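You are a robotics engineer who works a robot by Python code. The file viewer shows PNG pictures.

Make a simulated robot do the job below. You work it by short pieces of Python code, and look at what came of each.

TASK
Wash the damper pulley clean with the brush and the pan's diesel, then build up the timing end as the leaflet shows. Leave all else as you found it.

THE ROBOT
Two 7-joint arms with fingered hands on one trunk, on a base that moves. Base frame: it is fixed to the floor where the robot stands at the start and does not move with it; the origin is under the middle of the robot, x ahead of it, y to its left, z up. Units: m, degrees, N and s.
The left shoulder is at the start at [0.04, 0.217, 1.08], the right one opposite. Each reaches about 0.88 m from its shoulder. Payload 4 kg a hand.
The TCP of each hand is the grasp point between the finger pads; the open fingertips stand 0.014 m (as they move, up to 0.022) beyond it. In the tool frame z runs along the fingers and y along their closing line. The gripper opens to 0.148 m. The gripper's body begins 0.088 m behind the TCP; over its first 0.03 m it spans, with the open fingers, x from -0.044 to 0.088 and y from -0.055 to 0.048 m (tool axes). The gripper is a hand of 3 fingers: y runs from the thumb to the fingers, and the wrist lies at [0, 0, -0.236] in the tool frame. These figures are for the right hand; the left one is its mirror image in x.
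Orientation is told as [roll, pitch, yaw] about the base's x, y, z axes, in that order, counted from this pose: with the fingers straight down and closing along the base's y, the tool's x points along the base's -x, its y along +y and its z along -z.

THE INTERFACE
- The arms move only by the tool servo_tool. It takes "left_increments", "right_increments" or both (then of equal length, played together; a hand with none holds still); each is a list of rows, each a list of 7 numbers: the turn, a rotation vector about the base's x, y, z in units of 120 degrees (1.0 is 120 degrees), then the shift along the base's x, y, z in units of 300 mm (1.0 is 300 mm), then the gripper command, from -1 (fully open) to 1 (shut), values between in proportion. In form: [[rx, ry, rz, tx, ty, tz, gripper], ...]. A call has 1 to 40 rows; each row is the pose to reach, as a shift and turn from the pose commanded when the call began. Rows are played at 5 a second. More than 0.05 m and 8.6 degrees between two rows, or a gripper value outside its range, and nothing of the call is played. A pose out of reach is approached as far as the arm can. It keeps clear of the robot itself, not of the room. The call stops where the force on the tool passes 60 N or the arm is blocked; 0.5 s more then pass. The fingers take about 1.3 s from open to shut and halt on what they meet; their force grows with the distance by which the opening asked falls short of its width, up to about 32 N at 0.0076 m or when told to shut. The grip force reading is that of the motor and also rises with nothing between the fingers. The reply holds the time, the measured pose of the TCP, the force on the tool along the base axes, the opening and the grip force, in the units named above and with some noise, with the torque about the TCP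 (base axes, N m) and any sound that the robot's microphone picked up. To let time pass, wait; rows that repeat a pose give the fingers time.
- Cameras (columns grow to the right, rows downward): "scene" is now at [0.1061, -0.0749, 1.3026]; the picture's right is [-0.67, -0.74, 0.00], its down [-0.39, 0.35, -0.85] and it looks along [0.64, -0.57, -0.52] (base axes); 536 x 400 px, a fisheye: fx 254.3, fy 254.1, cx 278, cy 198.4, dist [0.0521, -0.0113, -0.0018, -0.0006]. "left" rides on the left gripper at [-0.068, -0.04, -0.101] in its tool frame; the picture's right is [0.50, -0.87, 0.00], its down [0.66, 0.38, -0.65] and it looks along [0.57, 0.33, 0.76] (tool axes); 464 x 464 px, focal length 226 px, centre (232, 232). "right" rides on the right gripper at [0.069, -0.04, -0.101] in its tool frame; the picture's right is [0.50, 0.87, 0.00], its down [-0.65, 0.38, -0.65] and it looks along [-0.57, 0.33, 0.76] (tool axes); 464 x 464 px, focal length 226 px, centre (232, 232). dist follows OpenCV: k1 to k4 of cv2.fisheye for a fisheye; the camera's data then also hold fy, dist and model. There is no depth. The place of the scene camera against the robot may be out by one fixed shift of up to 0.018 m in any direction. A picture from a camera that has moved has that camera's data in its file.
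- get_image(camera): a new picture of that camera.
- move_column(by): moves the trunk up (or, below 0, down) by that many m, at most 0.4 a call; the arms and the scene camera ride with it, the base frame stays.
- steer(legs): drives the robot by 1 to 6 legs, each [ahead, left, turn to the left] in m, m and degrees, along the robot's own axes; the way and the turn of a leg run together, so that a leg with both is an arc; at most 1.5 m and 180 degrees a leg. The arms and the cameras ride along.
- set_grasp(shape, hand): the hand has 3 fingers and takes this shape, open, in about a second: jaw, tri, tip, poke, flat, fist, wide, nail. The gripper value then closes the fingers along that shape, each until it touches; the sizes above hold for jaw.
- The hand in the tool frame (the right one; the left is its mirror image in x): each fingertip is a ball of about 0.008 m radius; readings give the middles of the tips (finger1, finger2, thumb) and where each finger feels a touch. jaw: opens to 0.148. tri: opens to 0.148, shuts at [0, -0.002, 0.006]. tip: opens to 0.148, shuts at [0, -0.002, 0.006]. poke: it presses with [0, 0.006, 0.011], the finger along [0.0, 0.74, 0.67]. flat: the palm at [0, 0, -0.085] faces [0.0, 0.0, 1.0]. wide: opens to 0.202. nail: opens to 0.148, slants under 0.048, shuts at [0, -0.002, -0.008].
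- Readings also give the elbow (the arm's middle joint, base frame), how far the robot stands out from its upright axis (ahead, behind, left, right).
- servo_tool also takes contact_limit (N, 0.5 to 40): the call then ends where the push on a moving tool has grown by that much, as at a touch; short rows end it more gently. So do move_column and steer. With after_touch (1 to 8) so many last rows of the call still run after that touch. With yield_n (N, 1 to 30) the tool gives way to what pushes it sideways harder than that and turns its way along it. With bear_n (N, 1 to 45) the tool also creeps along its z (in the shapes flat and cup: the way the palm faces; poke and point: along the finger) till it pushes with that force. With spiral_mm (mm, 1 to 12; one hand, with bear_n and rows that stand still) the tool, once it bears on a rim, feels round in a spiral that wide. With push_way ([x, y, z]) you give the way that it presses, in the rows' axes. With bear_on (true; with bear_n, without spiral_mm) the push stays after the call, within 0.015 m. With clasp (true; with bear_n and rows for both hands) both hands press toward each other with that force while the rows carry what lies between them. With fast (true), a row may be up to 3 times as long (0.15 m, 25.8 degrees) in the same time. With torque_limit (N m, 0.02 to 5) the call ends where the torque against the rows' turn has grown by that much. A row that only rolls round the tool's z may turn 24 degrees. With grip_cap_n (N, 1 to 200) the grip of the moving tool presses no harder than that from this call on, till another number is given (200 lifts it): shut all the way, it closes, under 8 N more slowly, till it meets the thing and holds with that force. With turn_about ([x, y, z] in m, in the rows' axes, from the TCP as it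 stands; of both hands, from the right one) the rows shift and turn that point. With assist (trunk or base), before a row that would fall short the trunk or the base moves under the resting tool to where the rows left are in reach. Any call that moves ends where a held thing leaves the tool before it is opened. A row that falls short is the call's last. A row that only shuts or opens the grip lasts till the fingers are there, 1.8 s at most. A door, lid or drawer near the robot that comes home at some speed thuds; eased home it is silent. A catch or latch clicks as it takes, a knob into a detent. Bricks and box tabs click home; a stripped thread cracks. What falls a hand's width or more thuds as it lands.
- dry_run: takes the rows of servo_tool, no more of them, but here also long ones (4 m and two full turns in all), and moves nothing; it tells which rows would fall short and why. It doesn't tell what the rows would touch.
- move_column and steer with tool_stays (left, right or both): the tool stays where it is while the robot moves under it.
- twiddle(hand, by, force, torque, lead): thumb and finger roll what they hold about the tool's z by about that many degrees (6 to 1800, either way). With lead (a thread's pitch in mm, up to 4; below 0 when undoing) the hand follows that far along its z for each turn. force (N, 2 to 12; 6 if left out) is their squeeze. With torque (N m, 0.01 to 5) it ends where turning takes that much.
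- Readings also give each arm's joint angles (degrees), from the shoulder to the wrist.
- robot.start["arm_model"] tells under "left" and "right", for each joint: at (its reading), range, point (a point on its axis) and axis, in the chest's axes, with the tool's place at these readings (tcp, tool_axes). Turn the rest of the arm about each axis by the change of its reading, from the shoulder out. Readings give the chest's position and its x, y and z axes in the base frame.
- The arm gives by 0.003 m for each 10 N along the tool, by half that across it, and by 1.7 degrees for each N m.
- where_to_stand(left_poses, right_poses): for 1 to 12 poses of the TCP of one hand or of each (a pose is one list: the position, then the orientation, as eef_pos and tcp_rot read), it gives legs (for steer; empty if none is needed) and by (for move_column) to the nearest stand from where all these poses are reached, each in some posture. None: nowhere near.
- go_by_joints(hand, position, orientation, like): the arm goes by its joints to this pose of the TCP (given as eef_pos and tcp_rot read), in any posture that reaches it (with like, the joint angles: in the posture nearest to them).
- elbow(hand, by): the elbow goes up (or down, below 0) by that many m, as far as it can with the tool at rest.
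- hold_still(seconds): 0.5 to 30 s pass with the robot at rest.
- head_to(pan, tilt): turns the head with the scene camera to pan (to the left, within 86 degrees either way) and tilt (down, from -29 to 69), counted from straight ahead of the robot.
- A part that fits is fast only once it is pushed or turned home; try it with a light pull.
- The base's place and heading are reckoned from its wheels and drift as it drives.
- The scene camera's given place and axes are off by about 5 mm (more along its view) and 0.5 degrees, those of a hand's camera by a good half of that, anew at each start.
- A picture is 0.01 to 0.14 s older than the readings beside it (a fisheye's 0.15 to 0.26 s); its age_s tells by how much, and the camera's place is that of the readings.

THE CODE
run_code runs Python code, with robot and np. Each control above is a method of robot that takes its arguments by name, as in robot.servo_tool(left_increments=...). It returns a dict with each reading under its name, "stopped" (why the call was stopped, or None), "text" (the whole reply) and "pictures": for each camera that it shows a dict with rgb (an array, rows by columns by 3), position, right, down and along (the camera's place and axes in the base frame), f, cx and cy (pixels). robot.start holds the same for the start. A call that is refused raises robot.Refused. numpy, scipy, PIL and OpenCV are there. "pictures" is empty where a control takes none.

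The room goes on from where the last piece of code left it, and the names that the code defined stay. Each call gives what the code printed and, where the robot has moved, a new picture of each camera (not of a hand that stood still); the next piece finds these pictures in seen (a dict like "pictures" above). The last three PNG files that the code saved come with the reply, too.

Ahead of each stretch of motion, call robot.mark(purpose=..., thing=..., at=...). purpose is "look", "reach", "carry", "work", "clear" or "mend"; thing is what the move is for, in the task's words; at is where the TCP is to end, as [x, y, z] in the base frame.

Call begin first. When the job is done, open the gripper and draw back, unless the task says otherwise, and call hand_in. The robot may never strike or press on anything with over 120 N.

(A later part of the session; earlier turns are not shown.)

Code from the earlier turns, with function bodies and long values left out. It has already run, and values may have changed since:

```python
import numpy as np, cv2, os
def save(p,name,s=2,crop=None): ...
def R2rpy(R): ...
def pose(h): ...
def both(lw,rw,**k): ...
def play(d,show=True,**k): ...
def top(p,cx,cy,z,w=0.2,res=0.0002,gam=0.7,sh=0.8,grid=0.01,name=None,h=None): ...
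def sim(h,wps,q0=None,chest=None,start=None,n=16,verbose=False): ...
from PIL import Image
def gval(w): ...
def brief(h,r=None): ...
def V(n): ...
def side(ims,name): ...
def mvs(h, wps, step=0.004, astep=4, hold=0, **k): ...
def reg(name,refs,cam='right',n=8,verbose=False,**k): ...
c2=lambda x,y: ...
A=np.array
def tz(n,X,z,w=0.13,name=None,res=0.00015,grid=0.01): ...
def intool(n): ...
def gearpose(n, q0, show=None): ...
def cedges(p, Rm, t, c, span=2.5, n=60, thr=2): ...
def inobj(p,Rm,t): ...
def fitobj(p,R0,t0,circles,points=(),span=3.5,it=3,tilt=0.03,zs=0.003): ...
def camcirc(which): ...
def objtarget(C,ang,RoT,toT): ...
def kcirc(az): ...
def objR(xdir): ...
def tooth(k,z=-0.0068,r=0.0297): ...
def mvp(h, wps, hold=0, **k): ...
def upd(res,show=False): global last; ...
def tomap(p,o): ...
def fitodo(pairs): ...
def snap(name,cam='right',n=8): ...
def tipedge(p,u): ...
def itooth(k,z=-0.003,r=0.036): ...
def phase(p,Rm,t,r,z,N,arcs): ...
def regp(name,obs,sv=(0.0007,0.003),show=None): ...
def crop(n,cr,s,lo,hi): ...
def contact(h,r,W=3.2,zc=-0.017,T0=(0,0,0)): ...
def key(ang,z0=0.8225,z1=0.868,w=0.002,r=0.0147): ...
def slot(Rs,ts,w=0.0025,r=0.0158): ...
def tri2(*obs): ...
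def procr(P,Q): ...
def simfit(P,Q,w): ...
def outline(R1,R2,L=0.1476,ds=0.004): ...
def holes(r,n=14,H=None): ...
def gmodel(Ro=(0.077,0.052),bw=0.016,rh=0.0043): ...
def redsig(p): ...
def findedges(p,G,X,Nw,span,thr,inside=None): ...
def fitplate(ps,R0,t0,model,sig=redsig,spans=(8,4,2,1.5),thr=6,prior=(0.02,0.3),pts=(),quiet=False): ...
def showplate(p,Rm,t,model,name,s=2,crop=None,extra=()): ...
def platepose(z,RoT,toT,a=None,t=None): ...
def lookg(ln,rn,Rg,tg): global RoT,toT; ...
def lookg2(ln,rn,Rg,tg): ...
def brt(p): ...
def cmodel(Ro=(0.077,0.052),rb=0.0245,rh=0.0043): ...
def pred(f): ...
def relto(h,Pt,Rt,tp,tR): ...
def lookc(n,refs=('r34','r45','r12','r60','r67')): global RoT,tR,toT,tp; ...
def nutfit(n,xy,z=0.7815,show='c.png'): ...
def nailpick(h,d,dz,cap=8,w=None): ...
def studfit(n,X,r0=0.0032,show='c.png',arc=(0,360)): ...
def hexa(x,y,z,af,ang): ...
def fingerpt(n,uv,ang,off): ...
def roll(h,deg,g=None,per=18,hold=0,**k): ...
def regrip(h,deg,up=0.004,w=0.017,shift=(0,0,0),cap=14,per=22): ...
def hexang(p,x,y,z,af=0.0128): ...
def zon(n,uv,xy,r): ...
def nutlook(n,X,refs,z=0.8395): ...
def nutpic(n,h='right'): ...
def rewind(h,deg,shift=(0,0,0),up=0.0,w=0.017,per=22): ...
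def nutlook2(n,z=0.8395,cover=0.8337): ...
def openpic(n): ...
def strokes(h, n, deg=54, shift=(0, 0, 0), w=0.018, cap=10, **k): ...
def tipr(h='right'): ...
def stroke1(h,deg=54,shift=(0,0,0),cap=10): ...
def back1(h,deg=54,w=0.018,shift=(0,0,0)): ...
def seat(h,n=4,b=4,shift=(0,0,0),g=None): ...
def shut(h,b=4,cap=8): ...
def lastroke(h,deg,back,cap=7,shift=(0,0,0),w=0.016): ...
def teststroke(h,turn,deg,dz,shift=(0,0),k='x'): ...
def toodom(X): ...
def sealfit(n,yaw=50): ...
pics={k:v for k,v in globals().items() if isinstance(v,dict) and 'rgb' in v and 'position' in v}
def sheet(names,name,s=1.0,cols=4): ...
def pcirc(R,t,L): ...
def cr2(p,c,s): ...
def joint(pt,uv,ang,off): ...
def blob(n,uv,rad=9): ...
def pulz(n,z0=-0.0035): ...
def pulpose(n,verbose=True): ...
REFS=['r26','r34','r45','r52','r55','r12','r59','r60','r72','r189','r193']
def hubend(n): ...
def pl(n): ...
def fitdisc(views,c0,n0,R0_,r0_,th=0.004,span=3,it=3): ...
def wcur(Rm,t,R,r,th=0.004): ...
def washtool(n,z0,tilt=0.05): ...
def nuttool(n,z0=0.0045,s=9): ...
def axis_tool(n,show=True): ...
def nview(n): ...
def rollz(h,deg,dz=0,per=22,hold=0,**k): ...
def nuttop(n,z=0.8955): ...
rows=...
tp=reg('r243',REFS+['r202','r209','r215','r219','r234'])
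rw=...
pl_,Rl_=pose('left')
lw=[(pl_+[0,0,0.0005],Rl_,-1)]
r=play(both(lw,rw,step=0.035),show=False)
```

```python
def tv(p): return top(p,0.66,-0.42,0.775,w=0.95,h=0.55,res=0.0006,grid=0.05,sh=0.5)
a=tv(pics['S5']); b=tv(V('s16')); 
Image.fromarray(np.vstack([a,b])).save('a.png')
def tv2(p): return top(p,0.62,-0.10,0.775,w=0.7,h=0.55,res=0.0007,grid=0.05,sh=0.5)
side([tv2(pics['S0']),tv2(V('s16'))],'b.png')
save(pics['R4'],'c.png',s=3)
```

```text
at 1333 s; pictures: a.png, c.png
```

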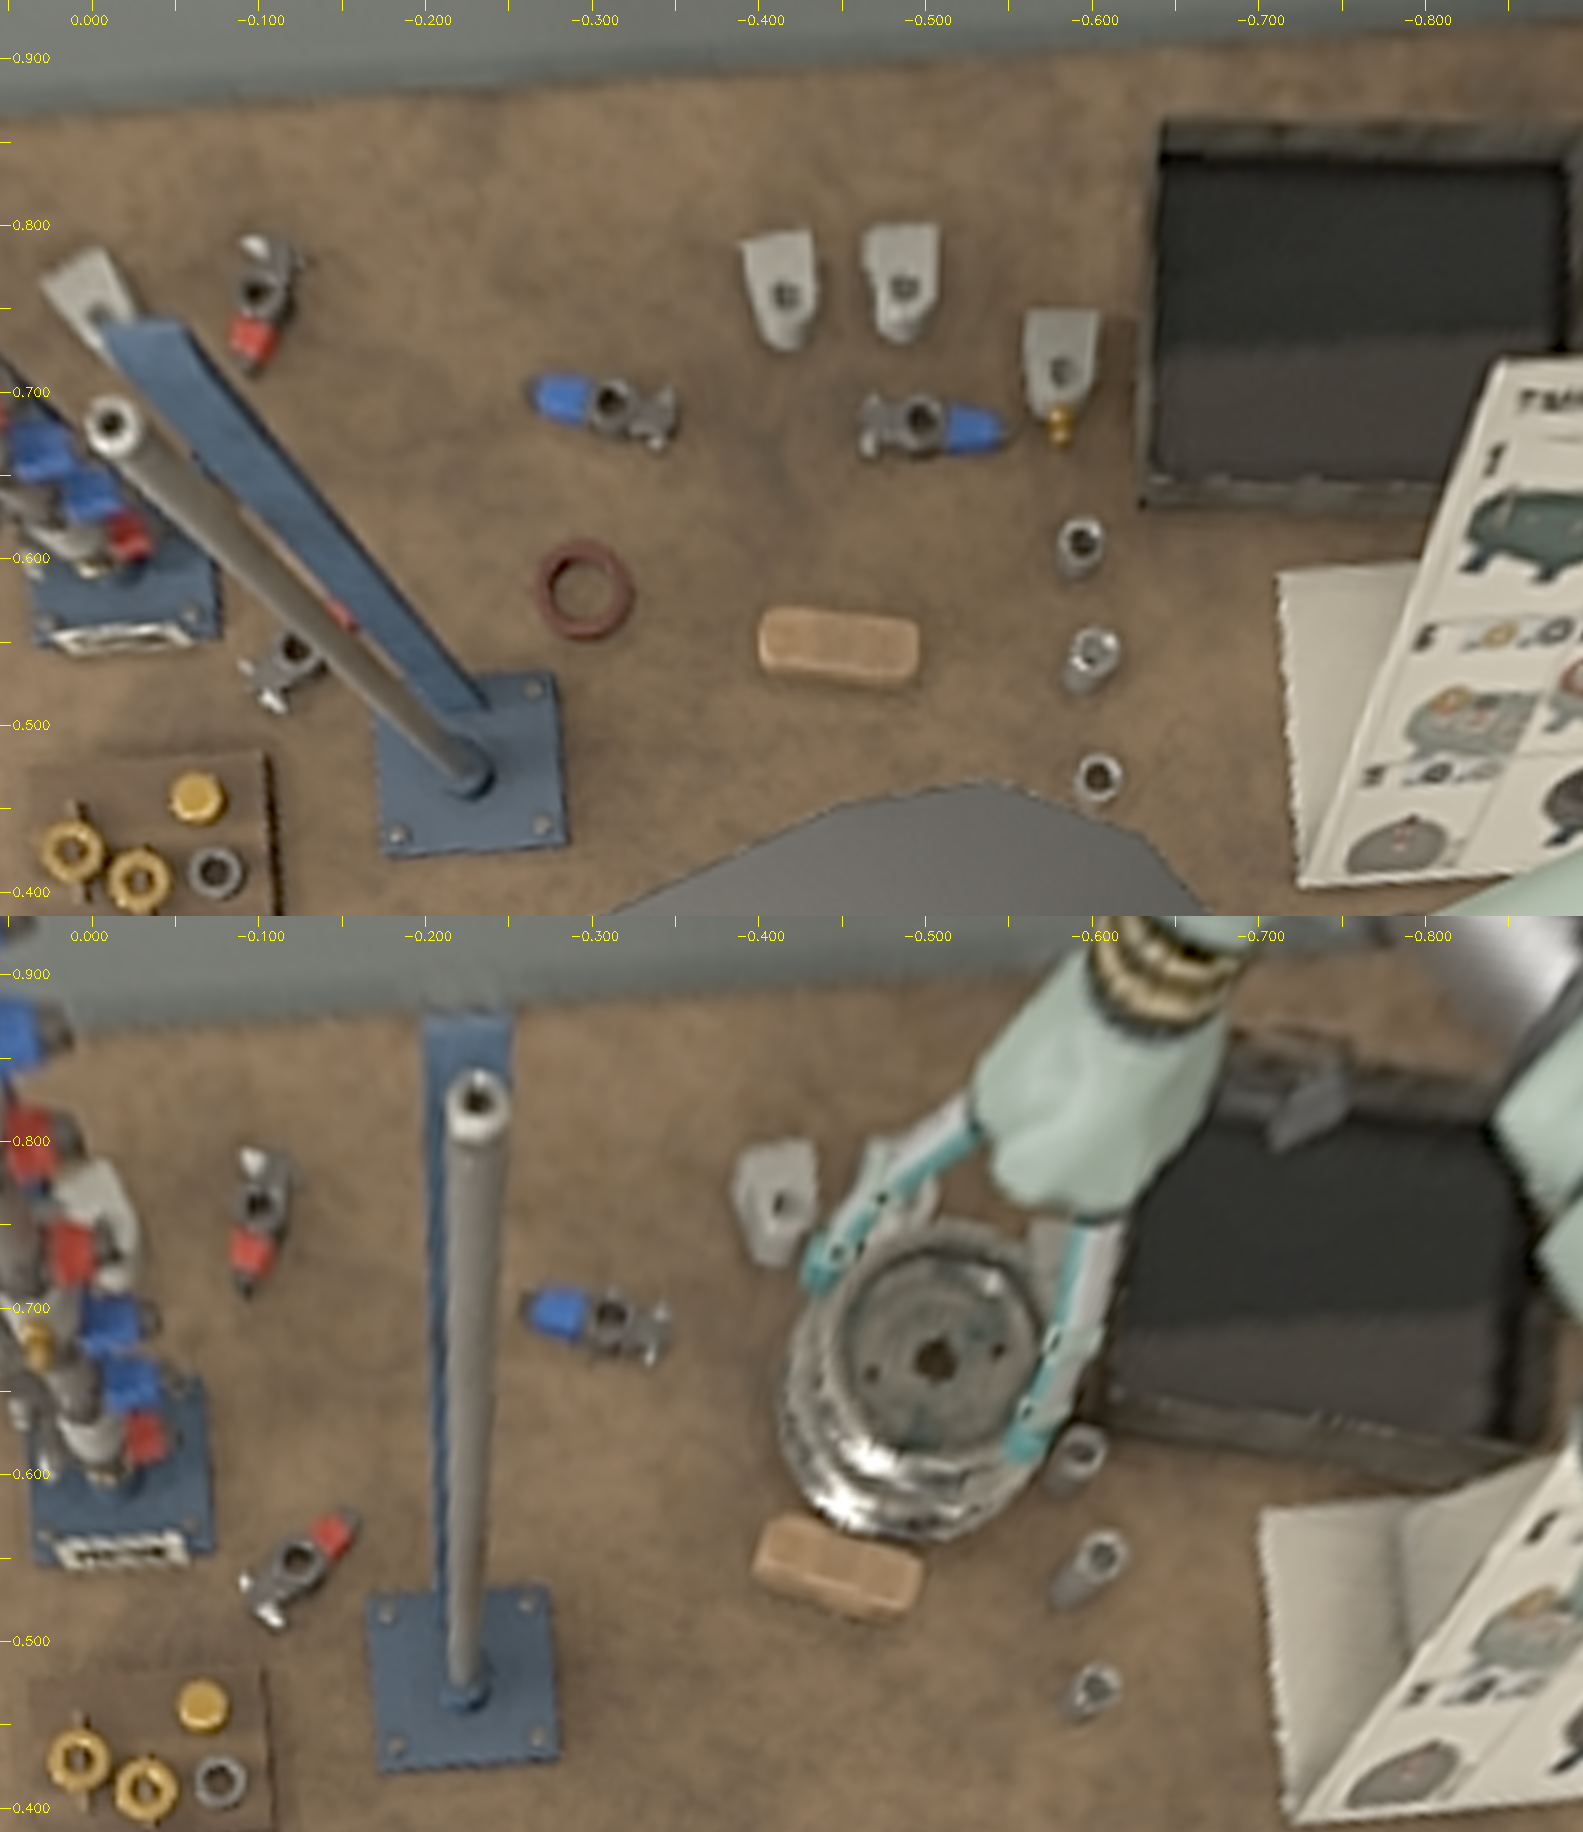

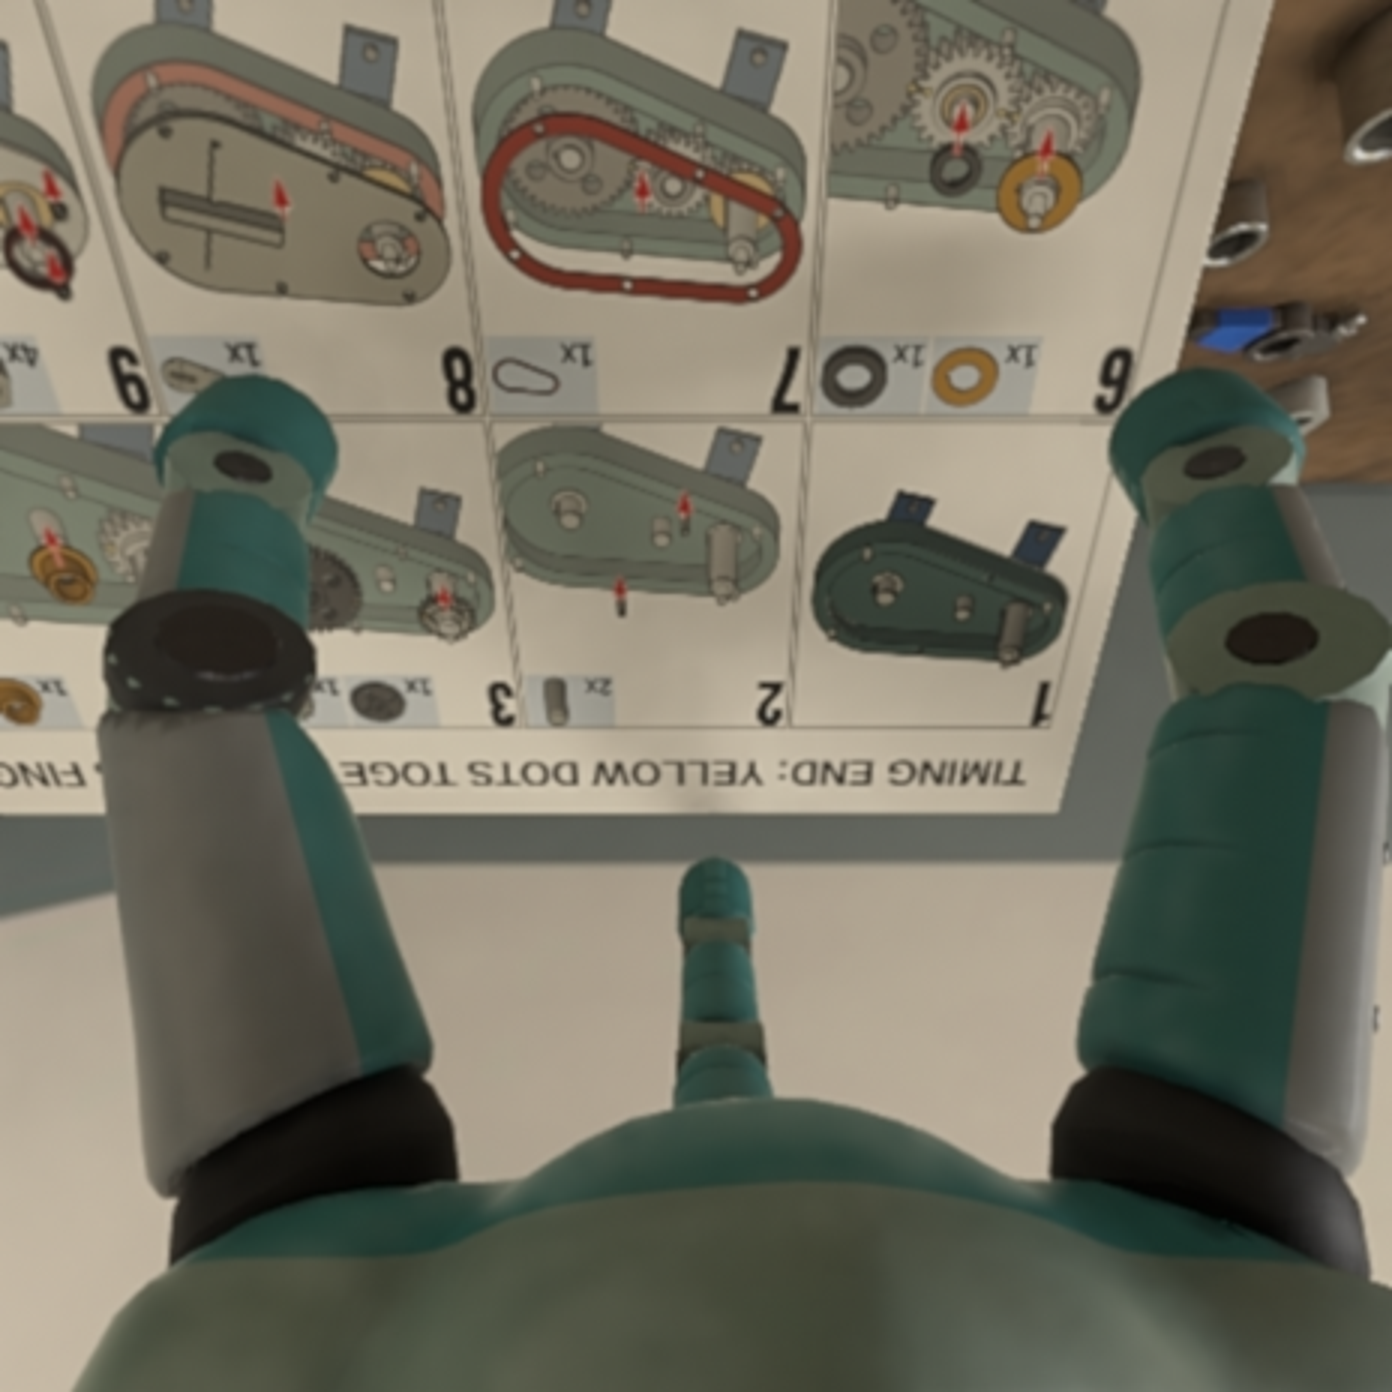

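Request:
hand_in()

```text
Handed in.
```

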